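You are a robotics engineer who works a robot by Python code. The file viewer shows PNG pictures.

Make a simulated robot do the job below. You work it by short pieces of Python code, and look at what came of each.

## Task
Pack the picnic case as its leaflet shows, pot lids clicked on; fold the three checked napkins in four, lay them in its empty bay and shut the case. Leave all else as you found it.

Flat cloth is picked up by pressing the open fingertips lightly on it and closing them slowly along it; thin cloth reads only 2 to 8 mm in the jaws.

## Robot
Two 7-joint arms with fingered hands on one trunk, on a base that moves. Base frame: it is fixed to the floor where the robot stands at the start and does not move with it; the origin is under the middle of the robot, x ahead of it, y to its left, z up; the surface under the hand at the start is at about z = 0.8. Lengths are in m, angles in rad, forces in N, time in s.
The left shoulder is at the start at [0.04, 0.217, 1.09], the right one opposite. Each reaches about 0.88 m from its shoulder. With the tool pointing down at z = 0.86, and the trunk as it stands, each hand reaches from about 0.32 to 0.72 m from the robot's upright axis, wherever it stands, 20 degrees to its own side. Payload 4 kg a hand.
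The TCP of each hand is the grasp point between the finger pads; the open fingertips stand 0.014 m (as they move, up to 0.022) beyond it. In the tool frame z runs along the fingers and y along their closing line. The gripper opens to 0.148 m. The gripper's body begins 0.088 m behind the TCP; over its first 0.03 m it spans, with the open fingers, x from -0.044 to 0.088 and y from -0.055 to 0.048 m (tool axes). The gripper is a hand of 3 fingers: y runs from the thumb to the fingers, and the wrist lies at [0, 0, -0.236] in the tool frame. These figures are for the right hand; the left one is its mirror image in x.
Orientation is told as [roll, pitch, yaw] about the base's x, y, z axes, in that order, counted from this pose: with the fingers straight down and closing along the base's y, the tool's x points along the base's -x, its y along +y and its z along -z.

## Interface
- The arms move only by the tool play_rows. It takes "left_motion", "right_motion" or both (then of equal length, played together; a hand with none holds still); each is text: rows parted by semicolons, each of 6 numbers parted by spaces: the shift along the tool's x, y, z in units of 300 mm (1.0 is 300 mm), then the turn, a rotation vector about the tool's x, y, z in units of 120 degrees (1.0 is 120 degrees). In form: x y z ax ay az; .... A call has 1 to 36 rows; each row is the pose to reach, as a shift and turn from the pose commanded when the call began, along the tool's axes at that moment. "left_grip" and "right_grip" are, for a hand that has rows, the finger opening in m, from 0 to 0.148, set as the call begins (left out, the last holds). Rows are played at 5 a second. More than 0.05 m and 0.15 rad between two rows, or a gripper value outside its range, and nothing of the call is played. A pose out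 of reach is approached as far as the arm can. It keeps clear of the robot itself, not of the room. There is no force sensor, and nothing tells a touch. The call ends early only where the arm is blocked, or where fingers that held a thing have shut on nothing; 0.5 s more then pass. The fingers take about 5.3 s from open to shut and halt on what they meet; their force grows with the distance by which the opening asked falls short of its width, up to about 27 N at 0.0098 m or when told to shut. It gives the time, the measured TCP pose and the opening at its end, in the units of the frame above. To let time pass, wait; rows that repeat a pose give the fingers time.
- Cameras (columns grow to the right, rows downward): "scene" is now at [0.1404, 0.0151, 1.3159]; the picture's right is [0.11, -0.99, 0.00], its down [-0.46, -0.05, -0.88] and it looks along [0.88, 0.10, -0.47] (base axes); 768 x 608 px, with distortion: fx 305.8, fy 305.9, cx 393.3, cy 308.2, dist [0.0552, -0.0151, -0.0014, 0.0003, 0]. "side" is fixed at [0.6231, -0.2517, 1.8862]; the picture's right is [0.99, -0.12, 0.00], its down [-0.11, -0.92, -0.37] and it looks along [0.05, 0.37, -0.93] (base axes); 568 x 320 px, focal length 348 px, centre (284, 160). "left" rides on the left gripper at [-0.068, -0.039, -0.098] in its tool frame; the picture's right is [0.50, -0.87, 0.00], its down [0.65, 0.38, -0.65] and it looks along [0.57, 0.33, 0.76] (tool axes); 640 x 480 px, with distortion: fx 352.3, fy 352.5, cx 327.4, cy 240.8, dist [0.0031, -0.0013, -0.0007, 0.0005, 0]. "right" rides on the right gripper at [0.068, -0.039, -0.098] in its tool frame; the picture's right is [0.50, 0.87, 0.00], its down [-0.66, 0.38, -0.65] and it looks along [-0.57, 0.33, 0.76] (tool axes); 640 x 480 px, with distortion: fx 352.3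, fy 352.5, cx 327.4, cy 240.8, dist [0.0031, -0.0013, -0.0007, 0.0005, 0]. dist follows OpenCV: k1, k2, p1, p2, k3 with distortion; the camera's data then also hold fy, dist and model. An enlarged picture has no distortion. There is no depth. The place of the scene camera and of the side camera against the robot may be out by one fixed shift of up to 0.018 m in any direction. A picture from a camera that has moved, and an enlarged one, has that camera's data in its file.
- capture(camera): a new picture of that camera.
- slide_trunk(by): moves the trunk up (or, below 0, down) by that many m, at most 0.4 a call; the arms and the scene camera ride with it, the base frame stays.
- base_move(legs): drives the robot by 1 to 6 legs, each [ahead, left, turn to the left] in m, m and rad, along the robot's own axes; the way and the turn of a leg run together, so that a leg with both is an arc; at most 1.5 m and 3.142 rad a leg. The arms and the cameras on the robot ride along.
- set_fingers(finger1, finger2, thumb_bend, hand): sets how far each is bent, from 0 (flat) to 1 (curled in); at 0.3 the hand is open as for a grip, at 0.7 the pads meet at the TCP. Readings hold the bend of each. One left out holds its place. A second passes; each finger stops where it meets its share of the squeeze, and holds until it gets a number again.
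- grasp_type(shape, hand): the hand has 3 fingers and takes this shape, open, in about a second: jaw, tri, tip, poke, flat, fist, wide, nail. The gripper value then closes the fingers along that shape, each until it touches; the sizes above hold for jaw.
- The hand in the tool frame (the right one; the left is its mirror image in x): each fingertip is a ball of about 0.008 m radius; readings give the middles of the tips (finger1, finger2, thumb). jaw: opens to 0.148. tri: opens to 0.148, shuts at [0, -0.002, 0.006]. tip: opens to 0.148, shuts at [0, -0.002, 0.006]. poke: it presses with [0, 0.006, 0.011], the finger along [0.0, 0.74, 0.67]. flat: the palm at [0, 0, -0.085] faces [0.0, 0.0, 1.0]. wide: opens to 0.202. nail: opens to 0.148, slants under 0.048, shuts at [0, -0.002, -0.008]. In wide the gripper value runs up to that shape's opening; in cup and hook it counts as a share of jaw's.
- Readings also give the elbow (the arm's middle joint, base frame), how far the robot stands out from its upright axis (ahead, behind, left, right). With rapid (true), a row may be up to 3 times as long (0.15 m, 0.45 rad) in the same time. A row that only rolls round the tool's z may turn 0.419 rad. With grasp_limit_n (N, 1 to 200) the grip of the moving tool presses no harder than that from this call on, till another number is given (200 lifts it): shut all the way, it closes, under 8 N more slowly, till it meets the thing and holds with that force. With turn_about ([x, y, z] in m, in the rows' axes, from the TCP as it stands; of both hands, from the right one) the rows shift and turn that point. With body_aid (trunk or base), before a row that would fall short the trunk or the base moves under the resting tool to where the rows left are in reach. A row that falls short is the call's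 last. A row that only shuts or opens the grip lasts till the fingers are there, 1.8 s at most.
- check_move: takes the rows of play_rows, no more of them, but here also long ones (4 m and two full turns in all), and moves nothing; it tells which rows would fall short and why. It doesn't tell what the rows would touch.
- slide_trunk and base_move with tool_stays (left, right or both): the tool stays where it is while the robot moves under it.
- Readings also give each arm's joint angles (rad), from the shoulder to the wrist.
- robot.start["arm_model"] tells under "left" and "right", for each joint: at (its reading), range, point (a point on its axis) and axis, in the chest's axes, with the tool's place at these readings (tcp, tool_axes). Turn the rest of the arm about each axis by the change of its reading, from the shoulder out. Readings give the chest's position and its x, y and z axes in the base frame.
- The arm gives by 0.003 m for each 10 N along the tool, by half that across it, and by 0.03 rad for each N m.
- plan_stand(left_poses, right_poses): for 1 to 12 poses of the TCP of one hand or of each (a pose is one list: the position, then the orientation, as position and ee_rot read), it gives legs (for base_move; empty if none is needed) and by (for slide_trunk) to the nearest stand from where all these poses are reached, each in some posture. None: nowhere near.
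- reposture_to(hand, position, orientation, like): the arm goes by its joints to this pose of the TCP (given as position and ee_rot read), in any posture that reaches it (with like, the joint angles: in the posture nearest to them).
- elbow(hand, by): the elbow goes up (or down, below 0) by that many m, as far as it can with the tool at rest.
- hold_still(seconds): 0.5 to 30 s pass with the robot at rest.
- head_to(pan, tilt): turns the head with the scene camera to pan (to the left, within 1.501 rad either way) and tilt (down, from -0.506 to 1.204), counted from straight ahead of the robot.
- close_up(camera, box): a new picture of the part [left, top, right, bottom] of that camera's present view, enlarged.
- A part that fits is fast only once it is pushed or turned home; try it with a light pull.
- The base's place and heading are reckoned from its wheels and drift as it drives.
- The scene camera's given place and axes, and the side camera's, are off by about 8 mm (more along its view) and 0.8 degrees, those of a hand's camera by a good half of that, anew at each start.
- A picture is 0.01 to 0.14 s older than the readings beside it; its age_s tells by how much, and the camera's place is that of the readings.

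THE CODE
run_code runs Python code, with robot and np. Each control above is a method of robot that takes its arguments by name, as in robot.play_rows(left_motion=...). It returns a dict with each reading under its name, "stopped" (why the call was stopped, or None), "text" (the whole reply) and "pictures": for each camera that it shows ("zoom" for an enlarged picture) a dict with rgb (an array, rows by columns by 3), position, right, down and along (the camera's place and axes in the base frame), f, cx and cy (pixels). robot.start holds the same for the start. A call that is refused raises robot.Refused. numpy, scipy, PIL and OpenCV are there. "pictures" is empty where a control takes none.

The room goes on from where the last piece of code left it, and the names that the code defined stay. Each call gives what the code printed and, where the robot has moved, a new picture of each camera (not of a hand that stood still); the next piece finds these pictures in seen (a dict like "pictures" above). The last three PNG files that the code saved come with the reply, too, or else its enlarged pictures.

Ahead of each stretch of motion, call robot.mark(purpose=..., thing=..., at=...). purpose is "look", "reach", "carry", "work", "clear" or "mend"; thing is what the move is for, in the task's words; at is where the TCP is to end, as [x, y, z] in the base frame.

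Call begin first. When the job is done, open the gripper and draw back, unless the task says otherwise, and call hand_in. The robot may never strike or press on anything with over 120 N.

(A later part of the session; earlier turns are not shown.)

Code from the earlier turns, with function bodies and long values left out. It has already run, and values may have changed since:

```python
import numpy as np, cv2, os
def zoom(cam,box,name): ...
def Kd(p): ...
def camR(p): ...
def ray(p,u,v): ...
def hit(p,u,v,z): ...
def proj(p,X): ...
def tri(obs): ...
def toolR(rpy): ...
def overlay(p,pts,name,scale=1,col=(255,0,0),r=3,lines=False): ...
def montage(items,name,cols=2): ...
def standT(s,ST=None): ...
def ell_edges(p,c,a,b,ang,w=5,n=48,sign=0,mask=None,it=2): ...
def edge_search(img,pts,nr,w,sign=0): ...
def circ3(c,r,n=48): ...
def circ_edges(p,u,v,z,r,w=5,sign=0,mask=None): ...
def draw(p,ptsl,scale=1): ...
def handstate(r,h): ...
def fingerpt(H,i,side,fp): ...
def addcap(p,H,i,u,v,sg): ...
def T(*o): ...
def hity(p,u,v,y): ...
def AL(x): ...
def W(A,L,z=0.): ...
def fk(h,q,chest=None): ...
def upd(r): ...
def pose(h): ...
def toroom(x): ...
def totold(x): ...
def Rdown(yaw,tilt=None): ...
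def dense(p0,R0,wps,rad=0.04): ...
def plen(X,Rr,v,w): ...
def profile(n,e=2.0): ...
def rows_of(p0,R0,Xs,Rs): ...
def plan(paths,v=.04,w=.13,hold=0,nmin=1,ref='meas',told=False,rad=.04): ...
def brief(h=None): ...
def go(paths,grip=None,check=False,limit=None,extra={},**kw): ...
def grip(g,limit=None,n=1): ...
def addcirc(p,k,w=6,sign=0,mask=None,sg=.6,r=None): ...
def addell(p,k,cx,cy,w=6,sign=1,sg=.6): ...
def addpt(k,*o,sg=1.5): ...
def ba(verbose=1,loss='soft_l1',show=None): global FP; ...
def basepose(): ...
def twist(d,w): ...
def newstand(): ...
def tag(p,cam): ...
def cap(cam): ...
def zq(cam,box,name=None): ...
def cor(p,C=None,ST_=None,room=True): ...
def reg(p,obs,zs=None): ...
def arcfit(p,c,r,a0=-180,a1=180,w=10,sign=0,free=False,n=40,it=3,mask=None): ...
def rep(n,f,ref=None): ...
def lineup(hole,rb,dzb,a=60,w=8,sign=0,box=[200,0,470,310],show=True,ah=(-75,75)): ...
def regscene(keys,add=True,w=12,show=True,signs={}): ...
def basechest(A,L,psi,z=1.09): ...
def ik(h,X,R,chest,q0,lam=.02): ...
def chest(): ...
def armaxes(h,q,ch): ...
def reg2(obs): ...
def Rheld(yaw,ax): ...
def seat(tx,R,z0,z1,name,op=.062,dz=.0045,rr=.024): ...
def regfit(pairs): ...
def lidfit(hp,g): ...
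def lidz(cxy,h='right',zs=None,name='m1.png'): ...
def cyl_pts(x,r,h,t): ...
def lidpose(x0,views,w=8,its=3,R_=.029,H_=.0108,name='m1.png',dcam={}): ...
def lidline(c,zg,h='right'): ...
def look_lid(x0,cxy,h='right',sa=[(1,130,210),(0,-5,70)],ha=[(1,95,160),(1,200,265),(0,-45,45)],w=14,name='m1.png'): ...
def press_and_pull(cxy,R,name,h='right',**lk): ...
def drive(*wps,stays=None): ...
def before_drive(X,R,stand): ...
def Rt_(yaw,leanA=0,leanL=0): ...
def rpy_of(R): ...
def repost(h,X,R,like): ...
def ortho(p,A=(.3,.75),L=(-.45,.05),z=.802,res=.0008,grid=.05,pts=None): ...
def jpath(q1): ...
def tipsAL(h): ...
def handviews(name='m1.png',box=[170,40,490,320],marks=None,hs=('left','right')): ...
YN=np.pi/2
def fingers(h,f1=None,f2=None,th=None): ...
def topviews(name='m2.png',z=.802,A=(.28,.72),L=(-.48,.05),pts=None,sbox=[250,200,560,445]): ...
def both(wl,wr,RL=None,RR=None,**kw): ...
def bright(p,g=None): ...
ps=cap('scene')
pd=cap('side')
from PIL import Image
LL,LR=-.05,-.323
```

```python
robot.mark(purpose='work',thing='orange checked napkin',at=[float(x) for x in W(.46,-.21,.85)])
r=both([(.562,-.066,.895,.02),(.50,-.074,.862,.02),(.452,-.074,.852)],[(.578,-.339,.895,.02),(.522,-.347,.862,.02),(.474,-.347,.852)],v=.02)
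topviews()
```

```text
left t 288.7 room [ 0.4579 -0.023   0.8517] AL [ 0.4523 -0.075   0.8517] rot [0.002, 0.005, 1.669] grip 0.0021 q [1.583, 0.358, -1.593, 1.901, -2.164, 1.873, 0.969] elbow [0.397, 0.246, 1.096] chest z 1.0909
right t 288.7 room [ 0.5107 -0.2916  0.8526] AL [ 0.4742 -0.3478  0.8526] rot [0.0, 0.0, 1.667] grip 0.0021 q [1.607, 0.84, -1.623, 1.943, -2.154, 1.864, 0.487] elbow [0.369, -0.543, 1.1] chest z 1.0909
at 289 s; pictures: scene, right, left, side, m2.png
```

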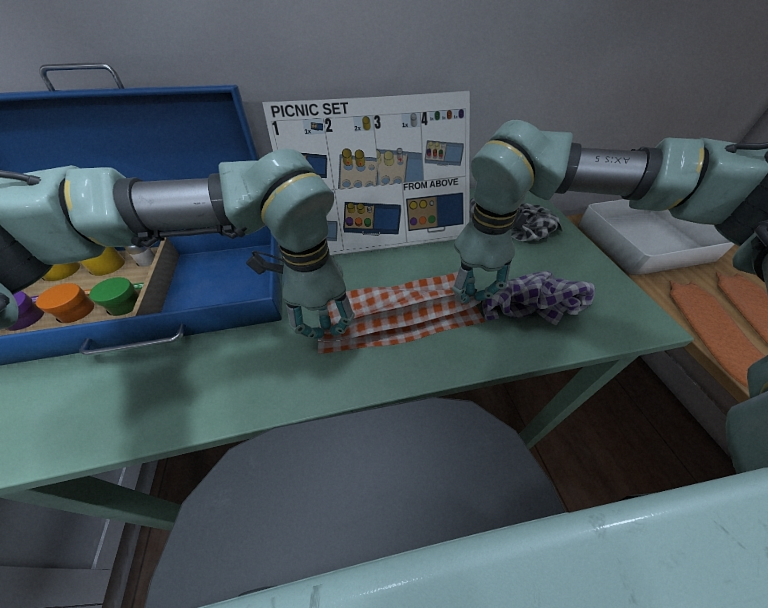

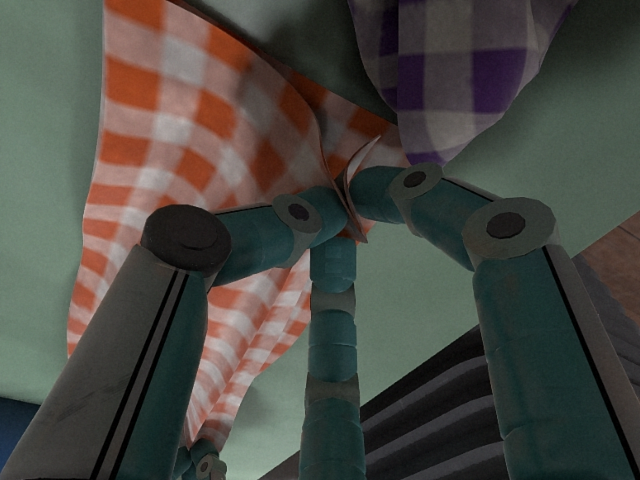

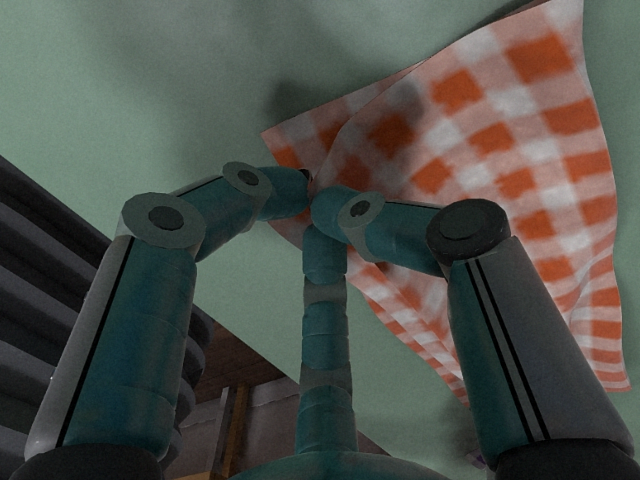

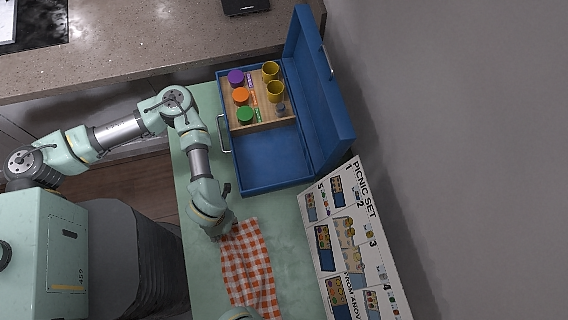

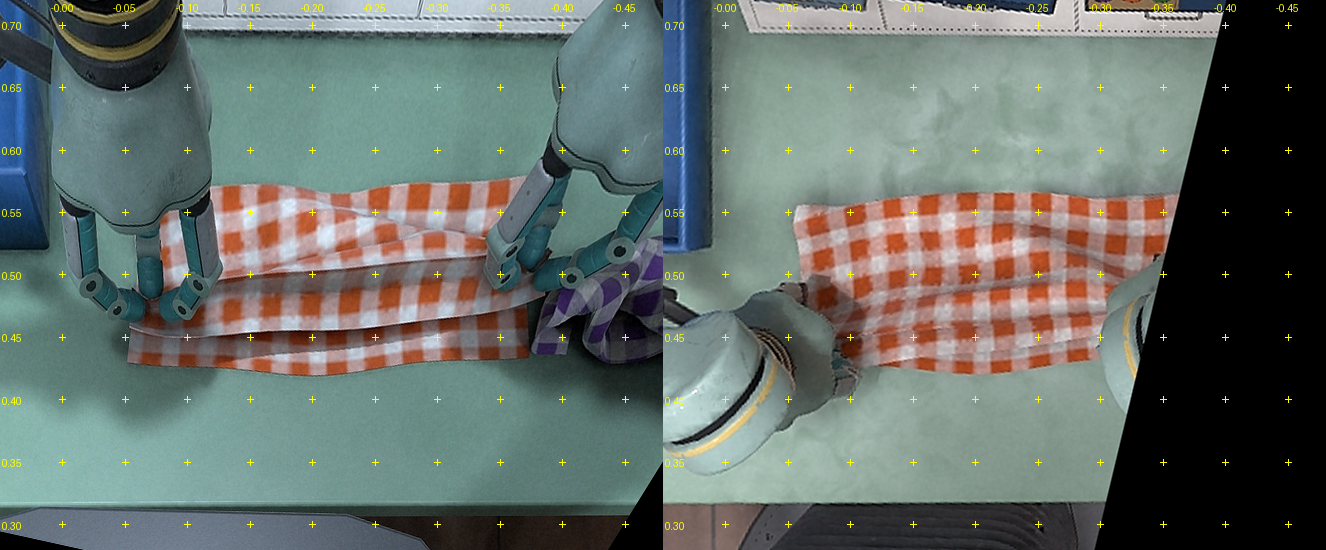

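```python
a=zq('scene',[290,250,510,370]); b=zq('side',[195,200,305,320]); 
montage([a['rgb'],b['rgb']],'m1.png')
l=cap('left'); r_=cap('right')
Image.fromarray(np.hstack([bright(l) if isinstance(bright(l),np.ndarray) else bright(l)['rgb'],bright(r_) if isinstance(bright(r_),np.ndarray) else bright(r_)['rgb']])).save('m2.png')
```

```text
at 289 s; pictures: m1.png, m2.png
```

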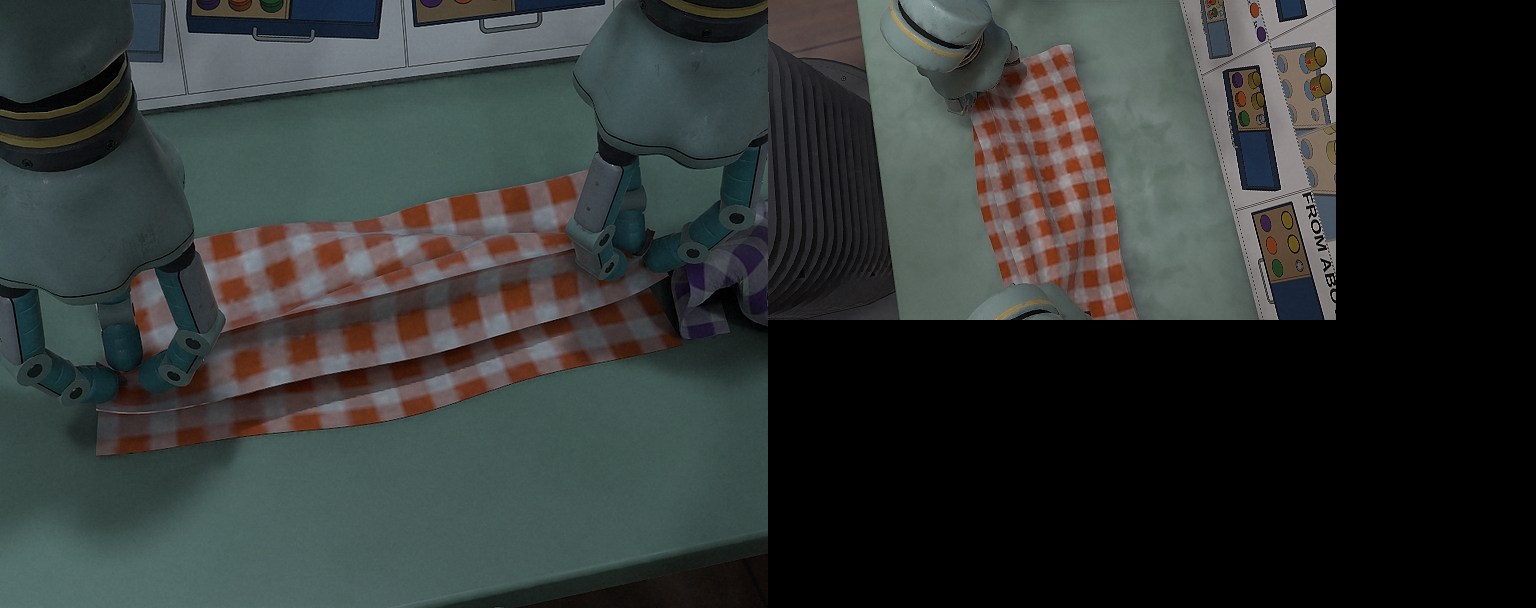

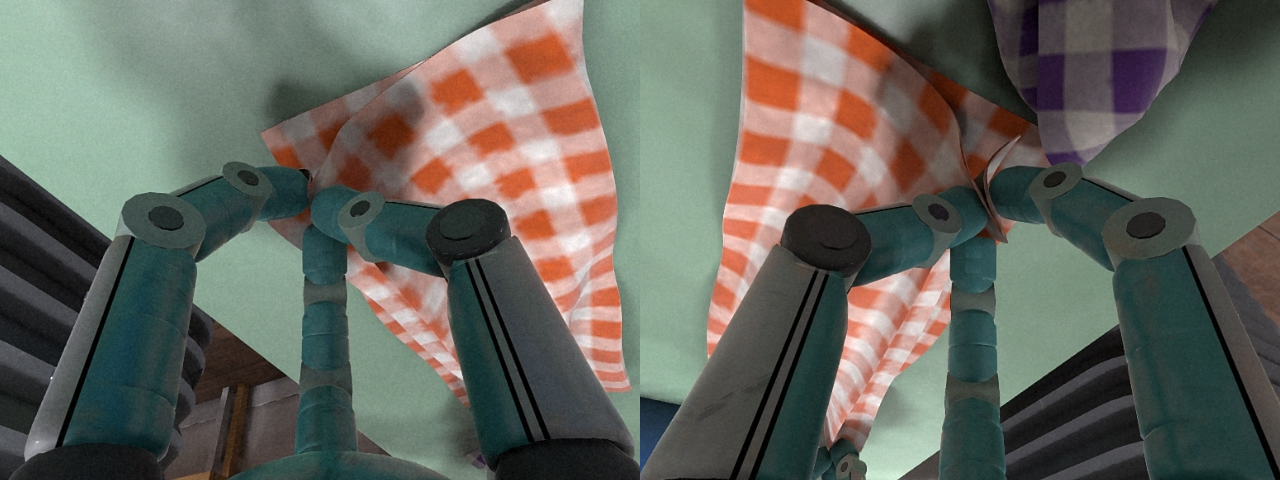

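```python
robot.mark(purpose='work',thing='orange checked napkin',at=[float(x) for x in W(.485,-.21,.828)])
r=both([(.480,-.076,.862,.012),(.486,-.076,.828)],[(.488,-.349,.862,.012),(.492,-.349,.828)],v=.012)
topviews()
```

```text
left t 290.9 room [ 0.4913 -0.0203  0.8283] AL [ 0.4858 -0.0761  0.8283] rot [-0.004, -0.002, 1.669] grip 0.0021 q [1.557, 0.333, -1.632, 1.765, -2.18, 1.826, 0.883] elbow [0.4, 0.238, 1.085] chest z 1.091
right t 290.9 room [ 0.5286 -0.2905  0.828 ] AL [ 0.4921 -0.3488  0.828 ] rot [0.002, 0.0, 1.668] grip 0.0021 q [1.559, 0.812, -1.635, 1.862, -2.171, 1.813, 0.463] elbow [0.376, -0.534, 1.087] chest z 1.091
at 291 s; pictures: scene, right, left, side, m2.png
```

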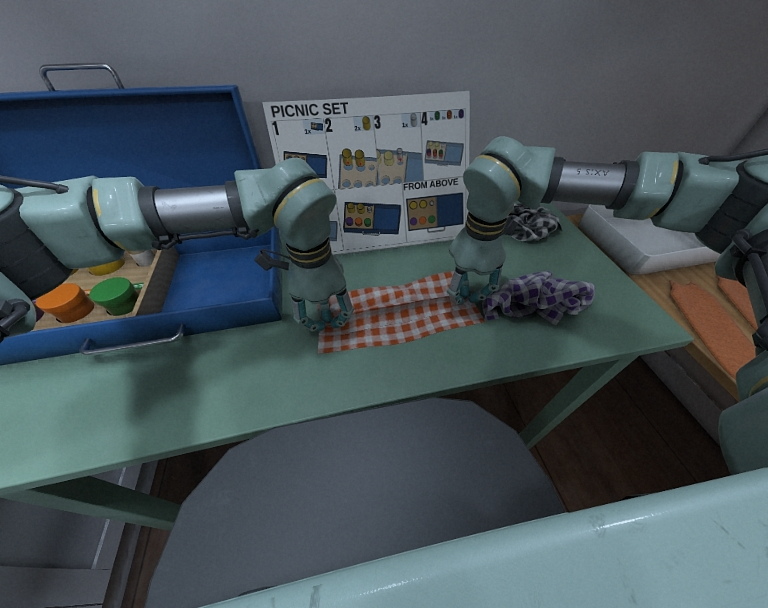

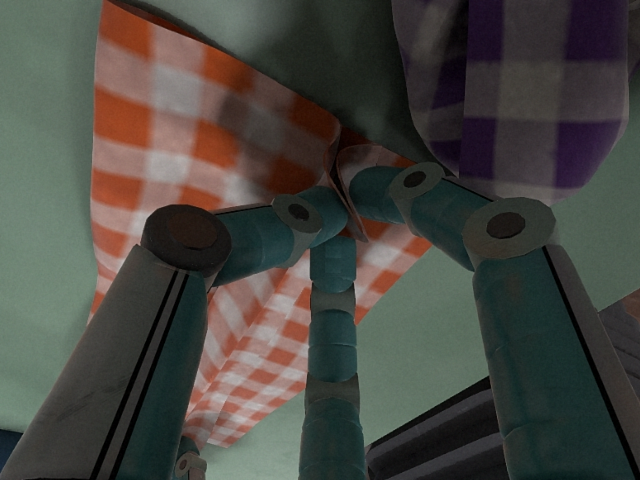

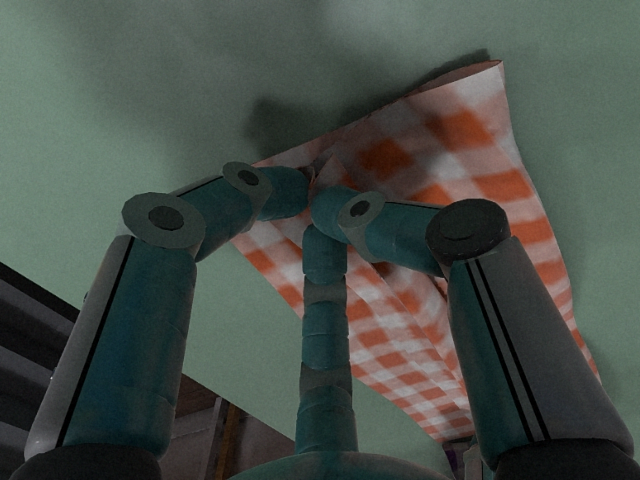

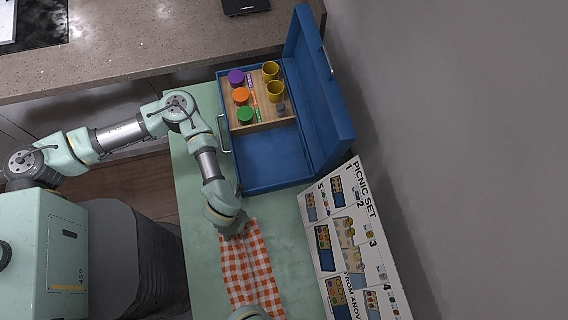

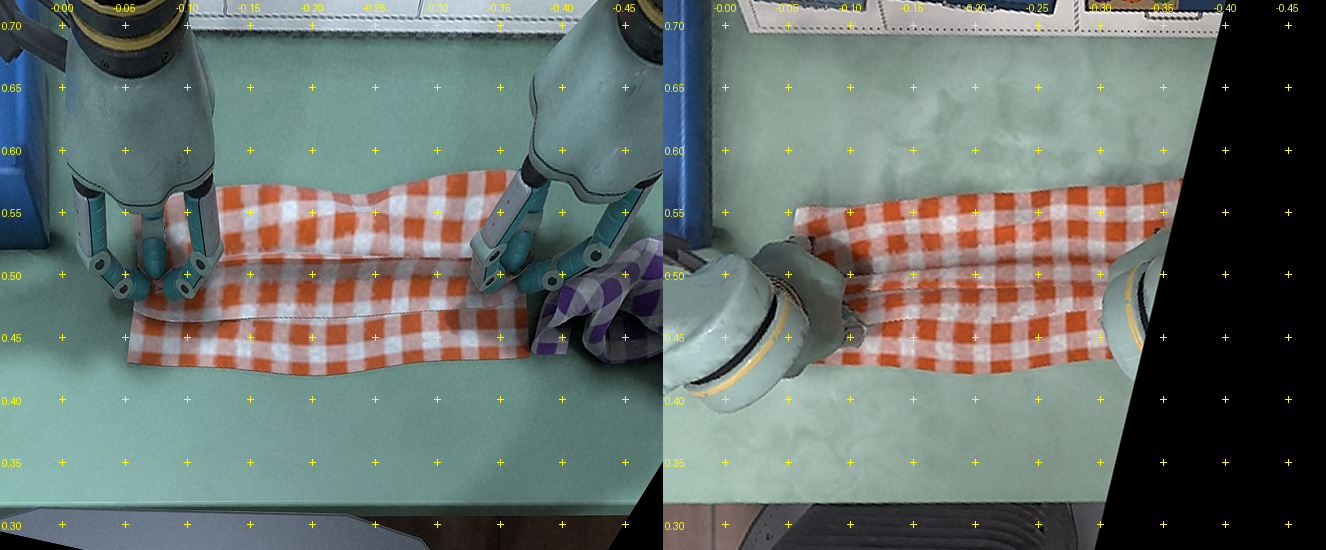

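```python
l=zq('left',[200,30,620,345]); r_=zq('right',[60,0,480,315])
def B(p):
    x=bright(p); return x if isinstance(x,np.ndarray) else x['rgb']
montage([B(l),B(r_)],'m1.png')
montage([ortho(l,(.40,.60),(-.2,0.0),.806),ortho(r_,(.40,.60),(-.42,-.22),.806)],'m2.png')
b=zq('side',[210,210,290,300]); a=zq('scene',[300,265,500,360])
montage([B(a),B(b)],'m3.png')
```

```text
at 291 s; pictures: m1.png, m2.png, m3.png
```

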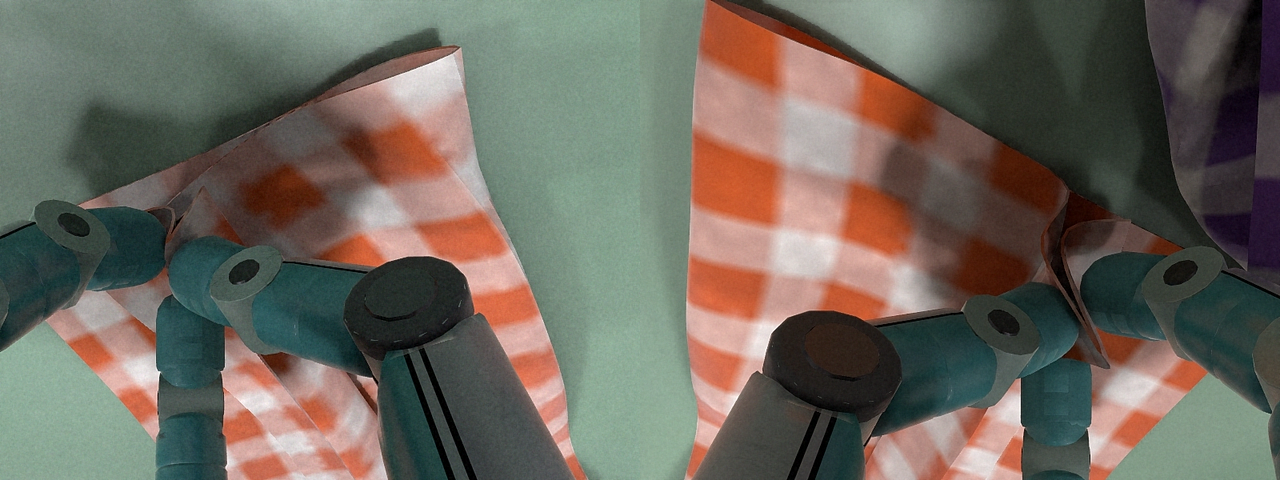

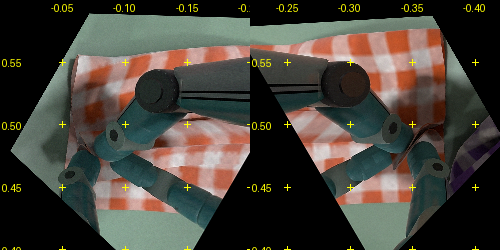

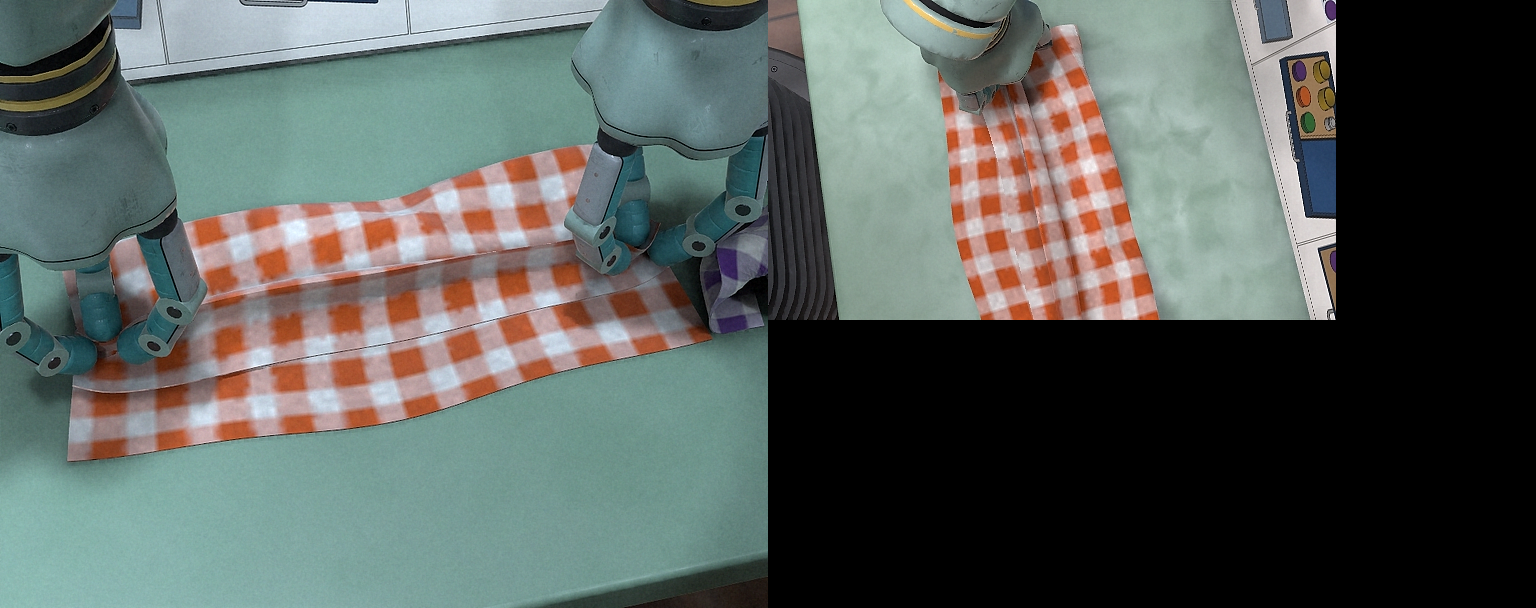

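```python
robot.mark(purpose='clear',thing='orange checked napkin',at=[float(x) for x in W(.47,-.21,.88)])
fingers('left',th=.43);fingers('right',th=.43)
r=both([(.478,-.076,.85,.015),(.47,-.085,.885)],[(.484,-.349,.85,.015),(.476,-.36,.90)],v=.02)
topviews()
```

```text
left t 292.3 bend [0.66, 0.66, 0.58] tips [[-0.0122, 0.0079, 0.0061], [0.0124, 0.0065, 0.0061], [0.0003, -0.0348, 0.008]] w 0.0291 z 0.8283
right t 293.8 bend [0.67, 0.67, 0.57] tips [[0.0119, 0.0074, 0.0056], [-0.0122, 0.0067, 0.0061], [0.0002, -0.0352, 0.0086]] w 0.03 z 0.8274
left t 295.6 room [ 0.4766 -0.0308  0.8847] AL [ 0.47   -0.0848  0.8847] rot [0.0, 0.004, 1.67] grip 0.0514 q [1.653, 0.323, -1.578, 1.81, -2.107, 1.904, 0.899] elbow [0.4, 0.234, 1.121] chest z 1.0909
right t 295.6 room [ 0.5135 -0.3039  0.8995] AL [ 0.4756 -0.3603  0.8995] rot [-0.005, 0.0, 1.669] grip 0.0511 q [1.712, 0.864, -1.613, 1.929, -2.105, 1.946, 0.408] elbow [0.361, -0.55, 1.127] chest z 1.0909
at 296 s; pictures: scene, right, left, side, m2.png
```

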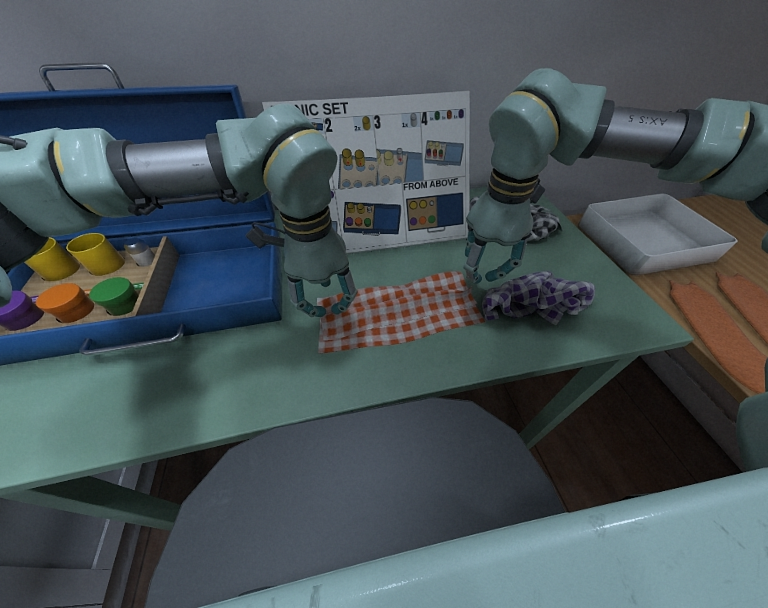

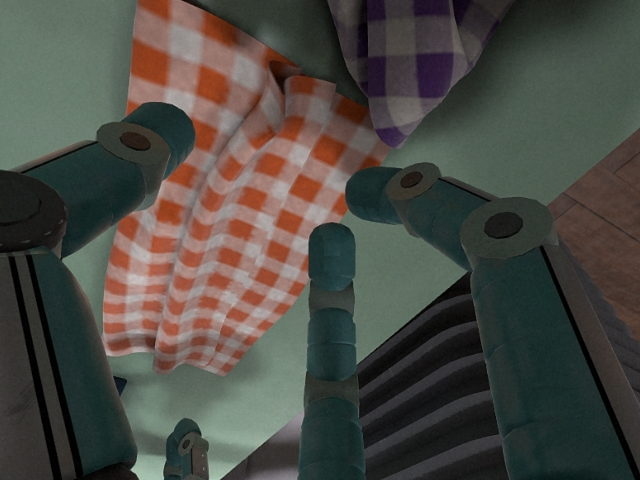

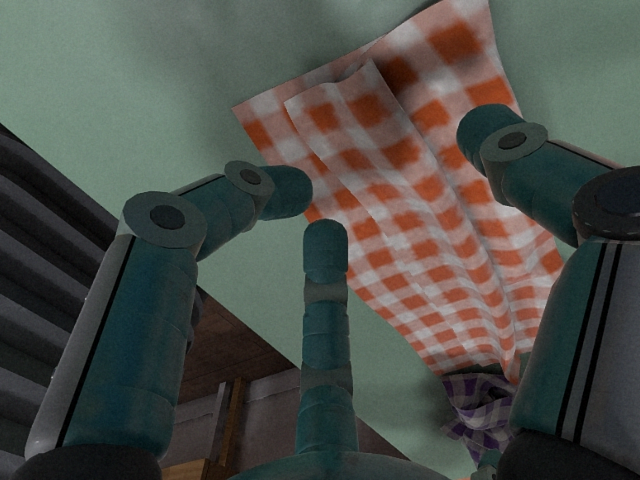

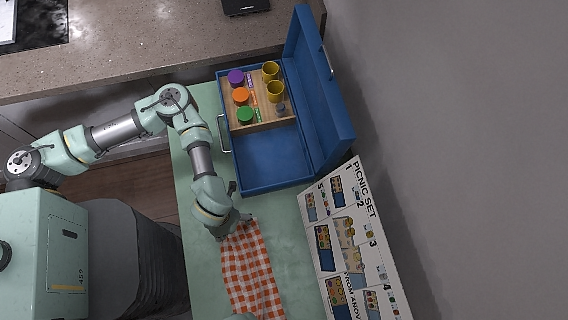

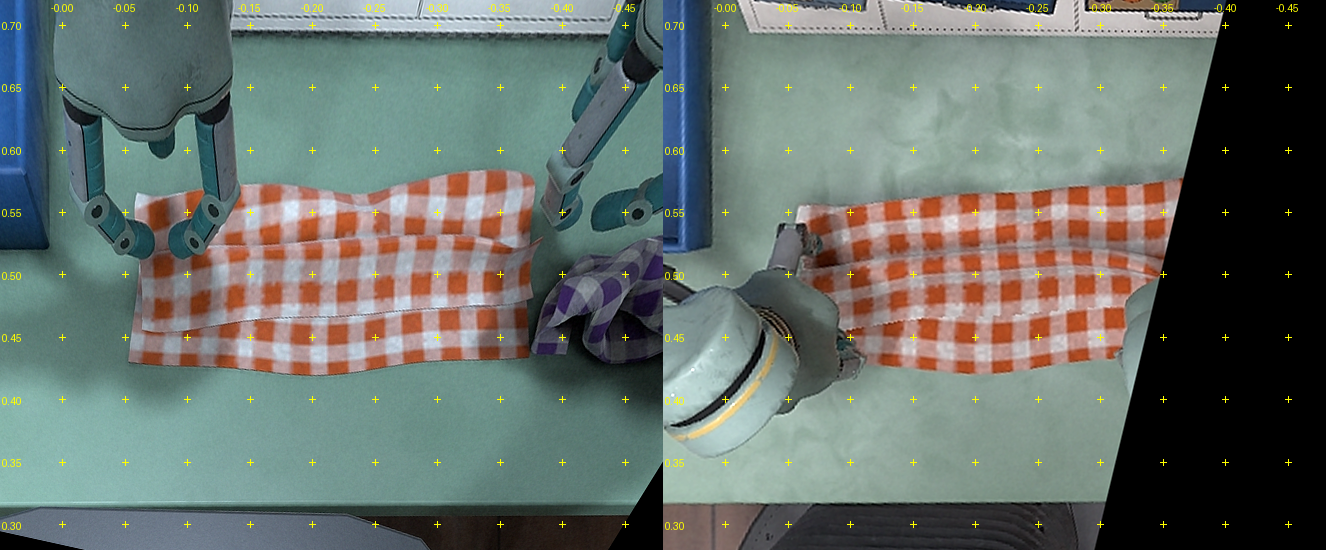

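```python
Rk=Rt_(YN,leanA=-25)
tipf=np.array([0,.0265,.0085])
def tcp_for(X,R,tip): return X-R@tip
def rk(A,L,zb): return AL(tcp_for(W(A,L,zb+.008),Rk,tipf))
print(rk(.535,-.133,.807), np.round(Rk,2))
robot.mark(purpose='mend',thing='orange checked napkin',at=[float(x) for x in W(.49,-.21,.833)])
wl=[tuple(rk(.535,-.133,.845))+(.02,),tuple(rk(.533,-.133,.815))];wr=[tuple(rk(.545,-.297,.845))+(.02,),tuple(rk(.543,-.297,.815))]
both(wl,wr,RL=Rk,RR=Rk,check=True,v=.02,w=.08)
r=both(wl,wr,RL=Rk,RR=Rk,grip={'left':.09,'right':.09},v=.02,w=.08,hold=1)
print(tipsAL('left'),tipsAL('right'))
topviews()
```

```text
[ 0.5554 -0.133   0.8339] [[ 0.11 -0.9   0.42]
 [-0.99 -0.1   0.05]
 [-0.   -0.42 -0.91]]
10 rows: every row is in reach
left fingertips at the last pose, as now bent (base frame): [[0.562, -0.065, 0.834], [0.564, -0.089, 0.834], [0.622, -0.071, 0.862]]
right fingertips at the last pose, as now bent (base frame): [[0.59, -0.252, 0.834], [0.587, -0.228, 0.834], [0.647, -0.234, 0.861]]
left t 298.3 room [ 0.5652 -0.0694  0.8425] AL [ 0.5536 -0.1333  0.8425] rot [-0.438, -0.005, 1.67] grip 0.0897 q [1.611, 0.182, -1.73, 1.763, -2.541, 1.74, 1.129] elbow [0.413, 0.185, 1.102] chest z 1.0909
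right t 298.3 room [ 0.5935 -0.2306  0.8421] AL [ 0.5634 -0.2966  0.8421] rot [-0.433, -0.002, 1.665] grip 0.0897 q [1.517, 0.728, -1.606, 1.979, -2.557, 1.66, 0.784] elbow [0.393, -0.509, 1.075] chest z 1.0909
[[ 0.5323 -0.0878  0.8259]
 [ 0.533  -0.1798  0.8253]
 [ 0.6045 -0.1335  0.8593]] [[ 0.5423 -0.3416  0.8256]
 [ 0.5422 -0.2501  0.8258]
 [ 0.6141 -0.2961  0.859 ]]
at 298 s; pictures: scene, right, left, side, m2.png
```

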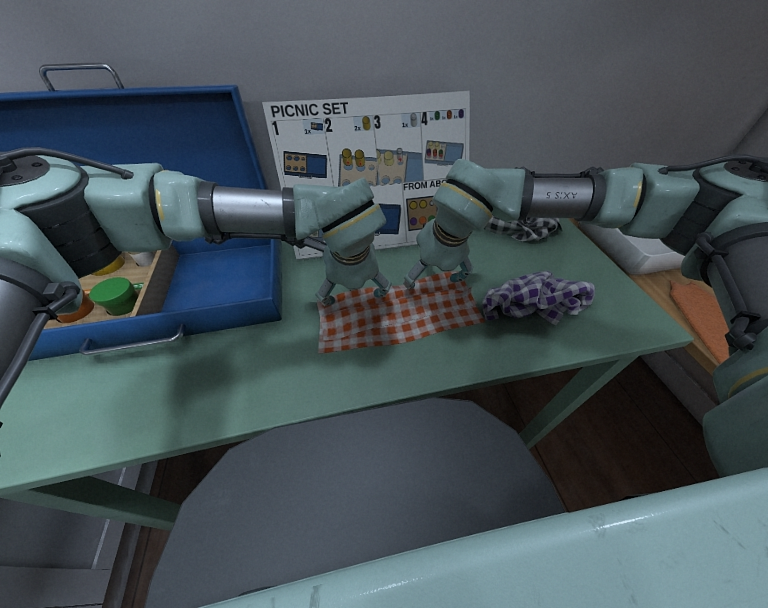

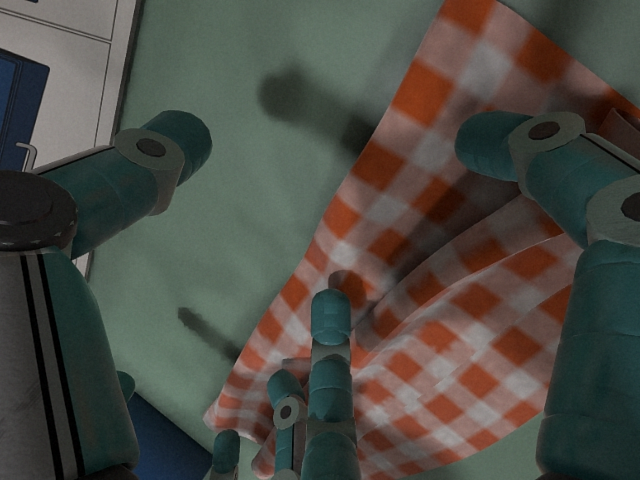

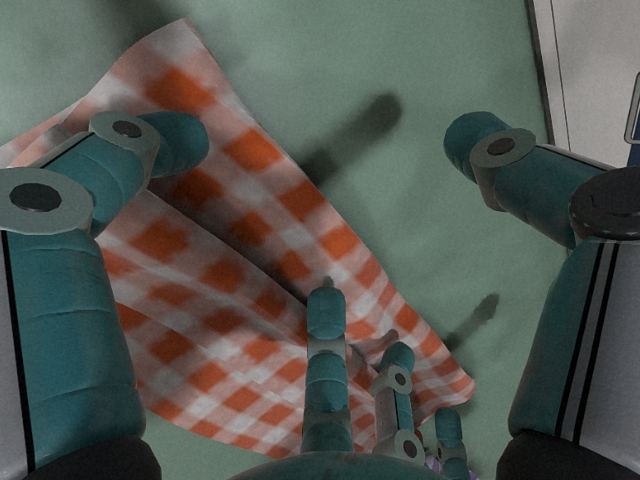

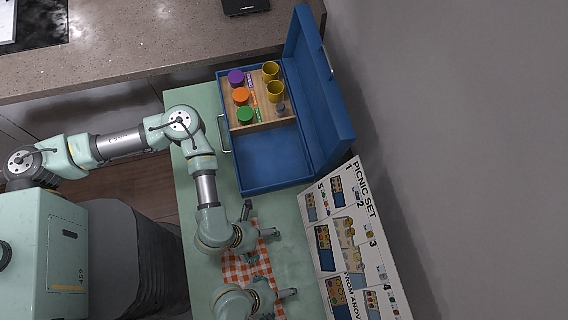

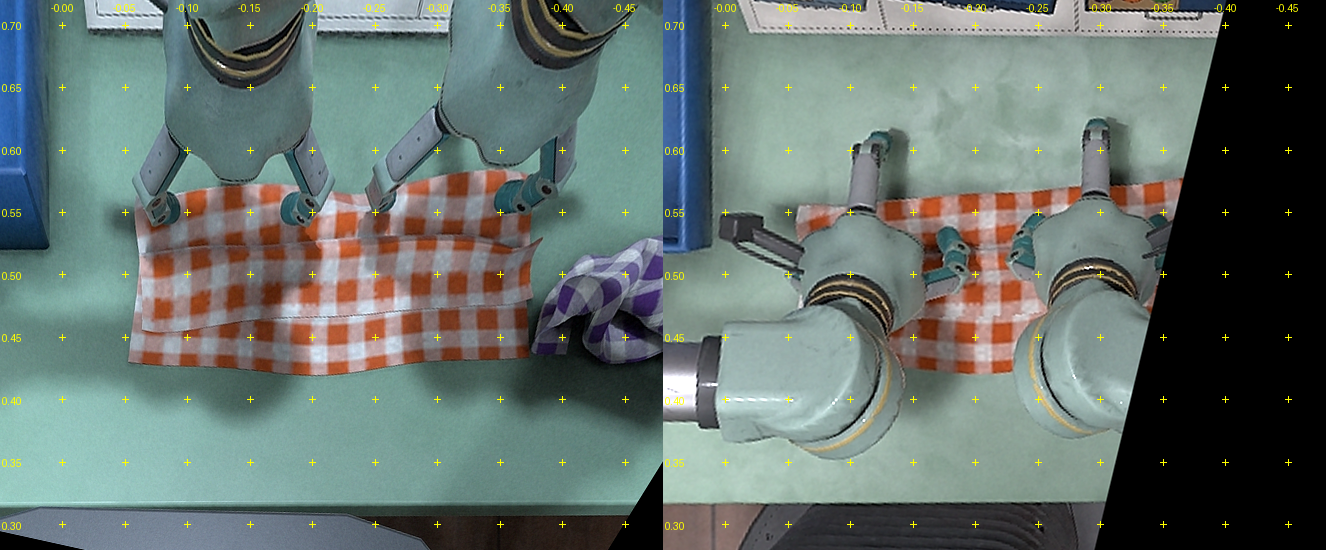

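```python
r=both([(.552,-.133,.832,.004),(.49,-.133,.832)],[(.562,-.297,.832,.004),(.497,-.297,.832)],RL=Rk,RR=Rk,v=.008)
print(tipsAL('left'),tipsAL('right'))
topviews()
```

```text
left t 301.1 room [ 0.5022 -0.076   0.8315] AL [ 0.4903 -0.1327  0.8315] rot [-0.435, 0.004, 1.67] grip 0.0897 q [1.602, 0.178, -1.756, 1.983, -2.618, 1.834, 1.302] elbow [0.414, 0.183, 1.098] chest z 1.0909
right t 301.1 room [ 0.5279 -0.239   0.8321] AL [ 0.4973 -0.2975  0.8321] rot [-0.442, 0.0, 1.672] grip 0.0897 q [1.492, 0.798, -1.635, 2.238, -2.669, 1.747, 0.92] elbow [0.378, -0.531, 1.068] chest z 1.0909
[[ 0.4689 -0.0874  0.8146]
 [ 0.4696 -0.1794  0.8148]
 [ 0.5412 -0.1327  0.8481]] [[ 0.4766 -0.3427  0.8155]
 [ 0.4759 -0.2512  0.8155]
 [ 0.5478 -0.2967  0.8495]]
at 301 s; pictures: scene, right, left, side, m2.png
```

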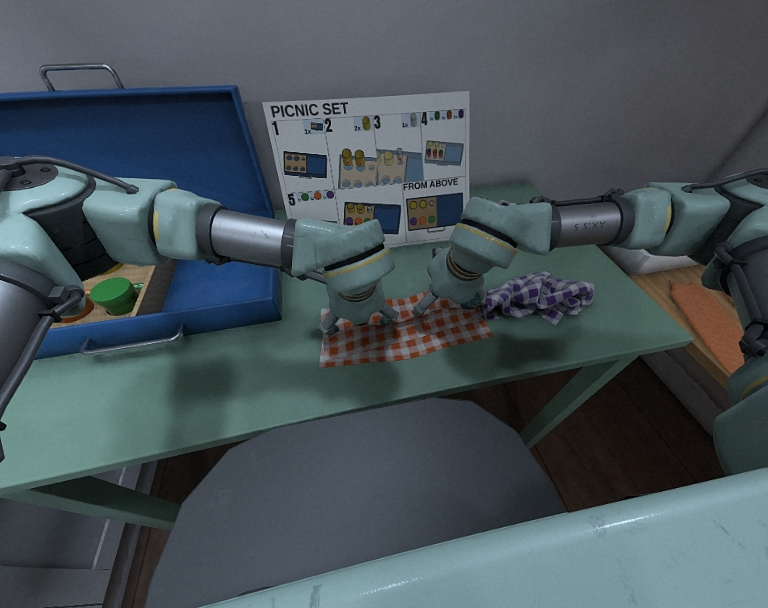

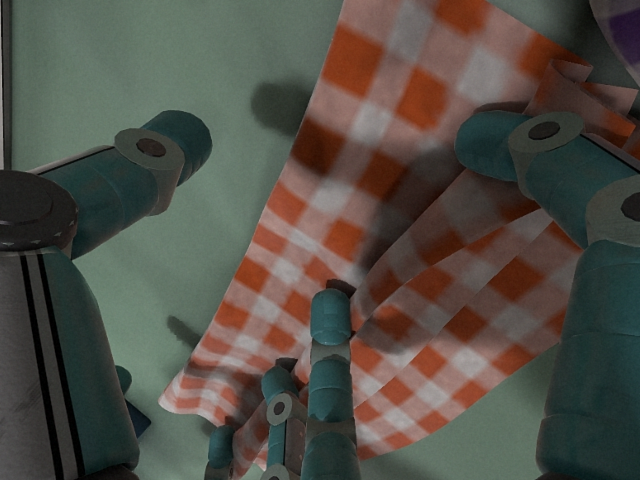

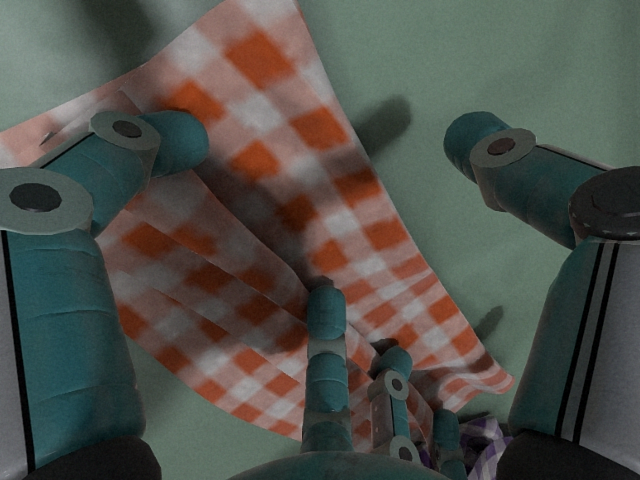

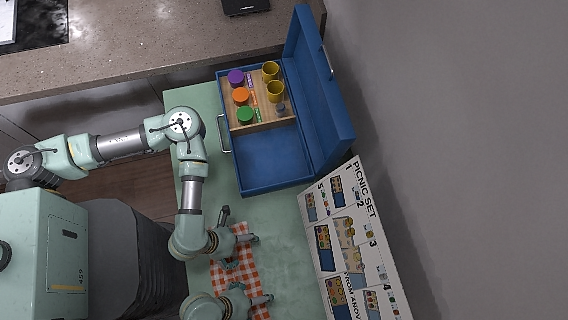

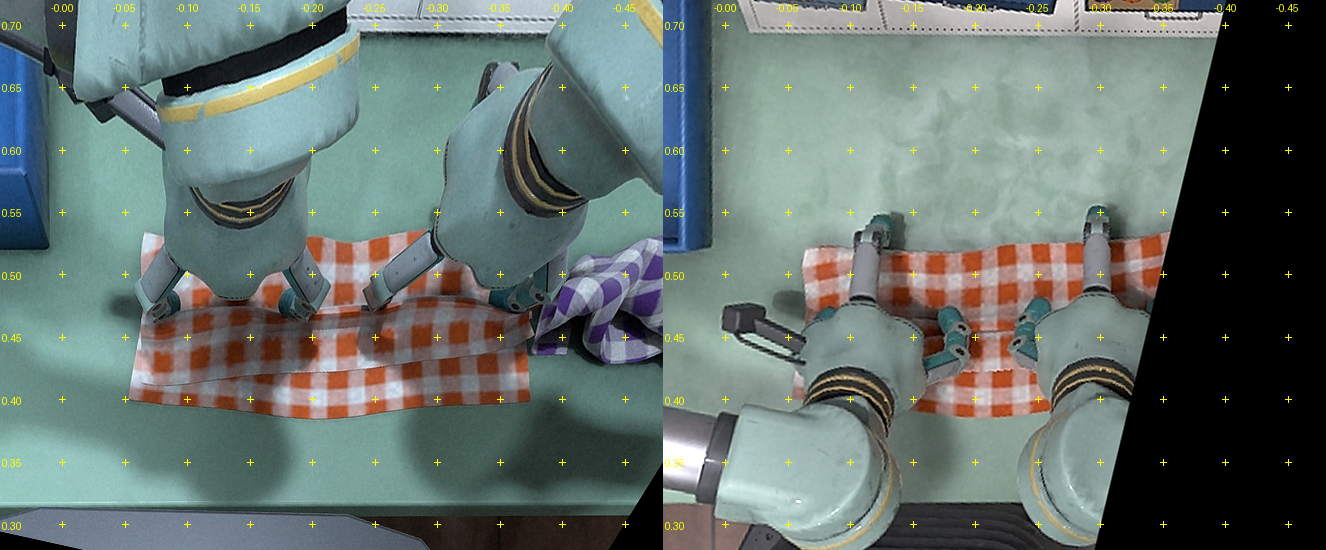

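```python
go({'left':[(W(.491,-.133,.8265),Rk)]},v=.008)
r=go({'right':[(W(.455,-.299,.832),Rk)]},v=.008)
print(tipsAL('left'),tipsAL('right'))
topviews()
```

```text
left t 301.9 room [ 0.5023 -0.0765  0.8274] AL [ 0.4903 -0.1332  0.8274] rot [-0.435, 0.004, 1.668] grip 0.0897 q [1.595, 0.176, -1.761, 1.979, -2.625, 1.829, 1.306] elbow [0.414, 0.183, 1.095] chest z 1.0909
right t 303.9 room [ 0.4863 -0.2455  0.8326] AL [ 0.4552 -0.2992  0.8326] rot [-0.433, 0.002, 1.665] grip 0.0897 q [1.494, 0.824, -1.653, 2.386, -2.721, 1.829, 0.997] elbow [0.372, -0.538, 1.069] chest z 1.0909
[[ 0.469  -0.0878  0.8104]
 [ 0.4697 -0.1798  0.8106]
 [ 0.5413 -0.1332  0.8439]] [[ 0.4341 -0.3443  0.8163]
 [ 0.434  -0.2528  0.8161]
 [ 0.5059 -0.2987  0.8495]]
at 304 s; pictures: scene, right, left, side, m2.png
```

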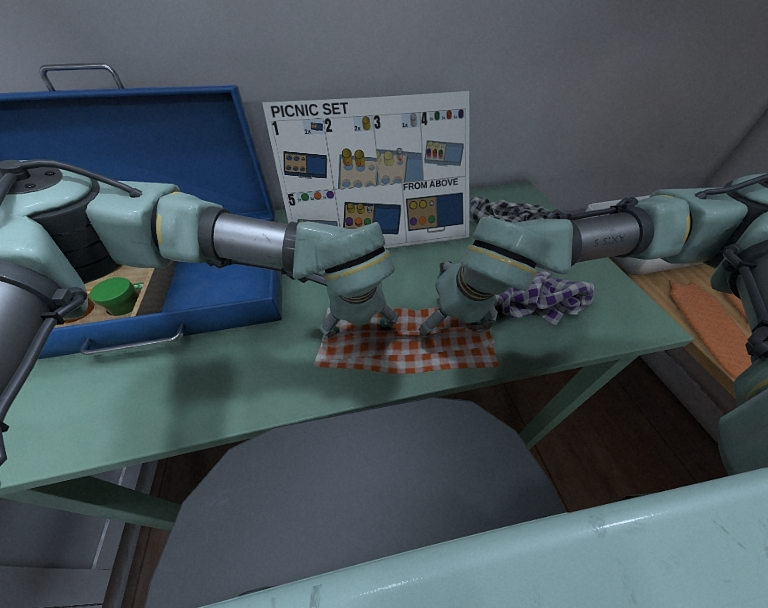

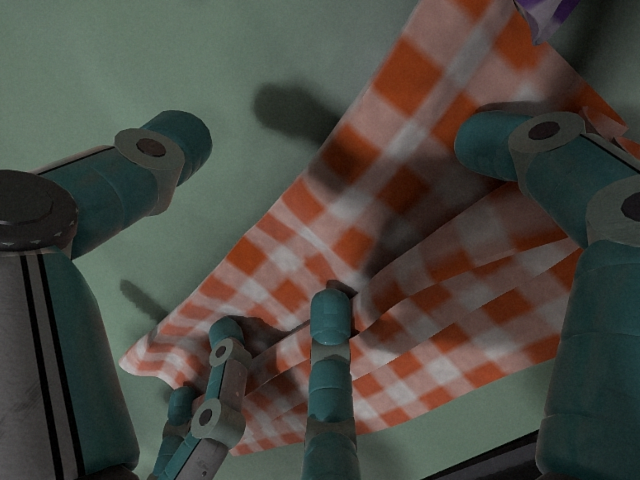

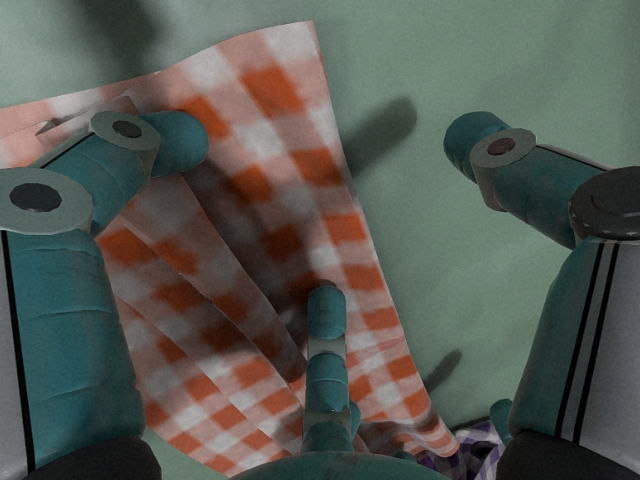

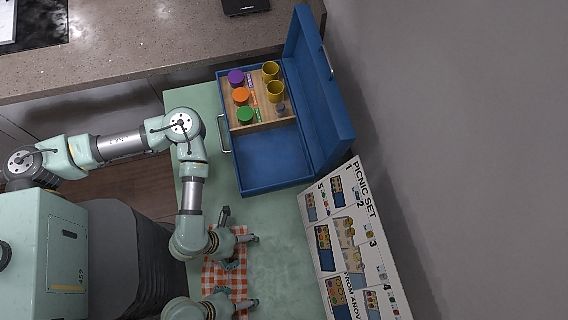

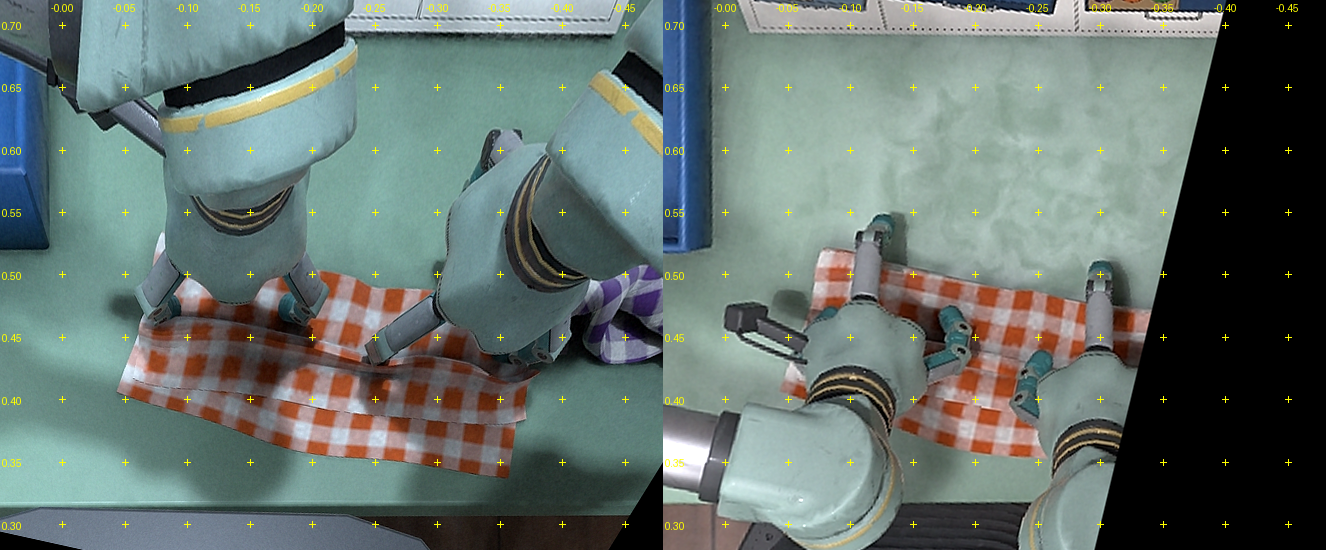

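```python
l=zq('left',[0,20,280,230]); r_=zq('right',[400,20,640,200])
montage([B(l),B(r_)],'m1.png')
a=zq('scene',[305,290,415,380]); a2=zq('scene',[400,290,510,380])
montage([B(a),B(a2)],'m3.png')
```

```text
at 304 s; pictures: m1.png, m3.png
```

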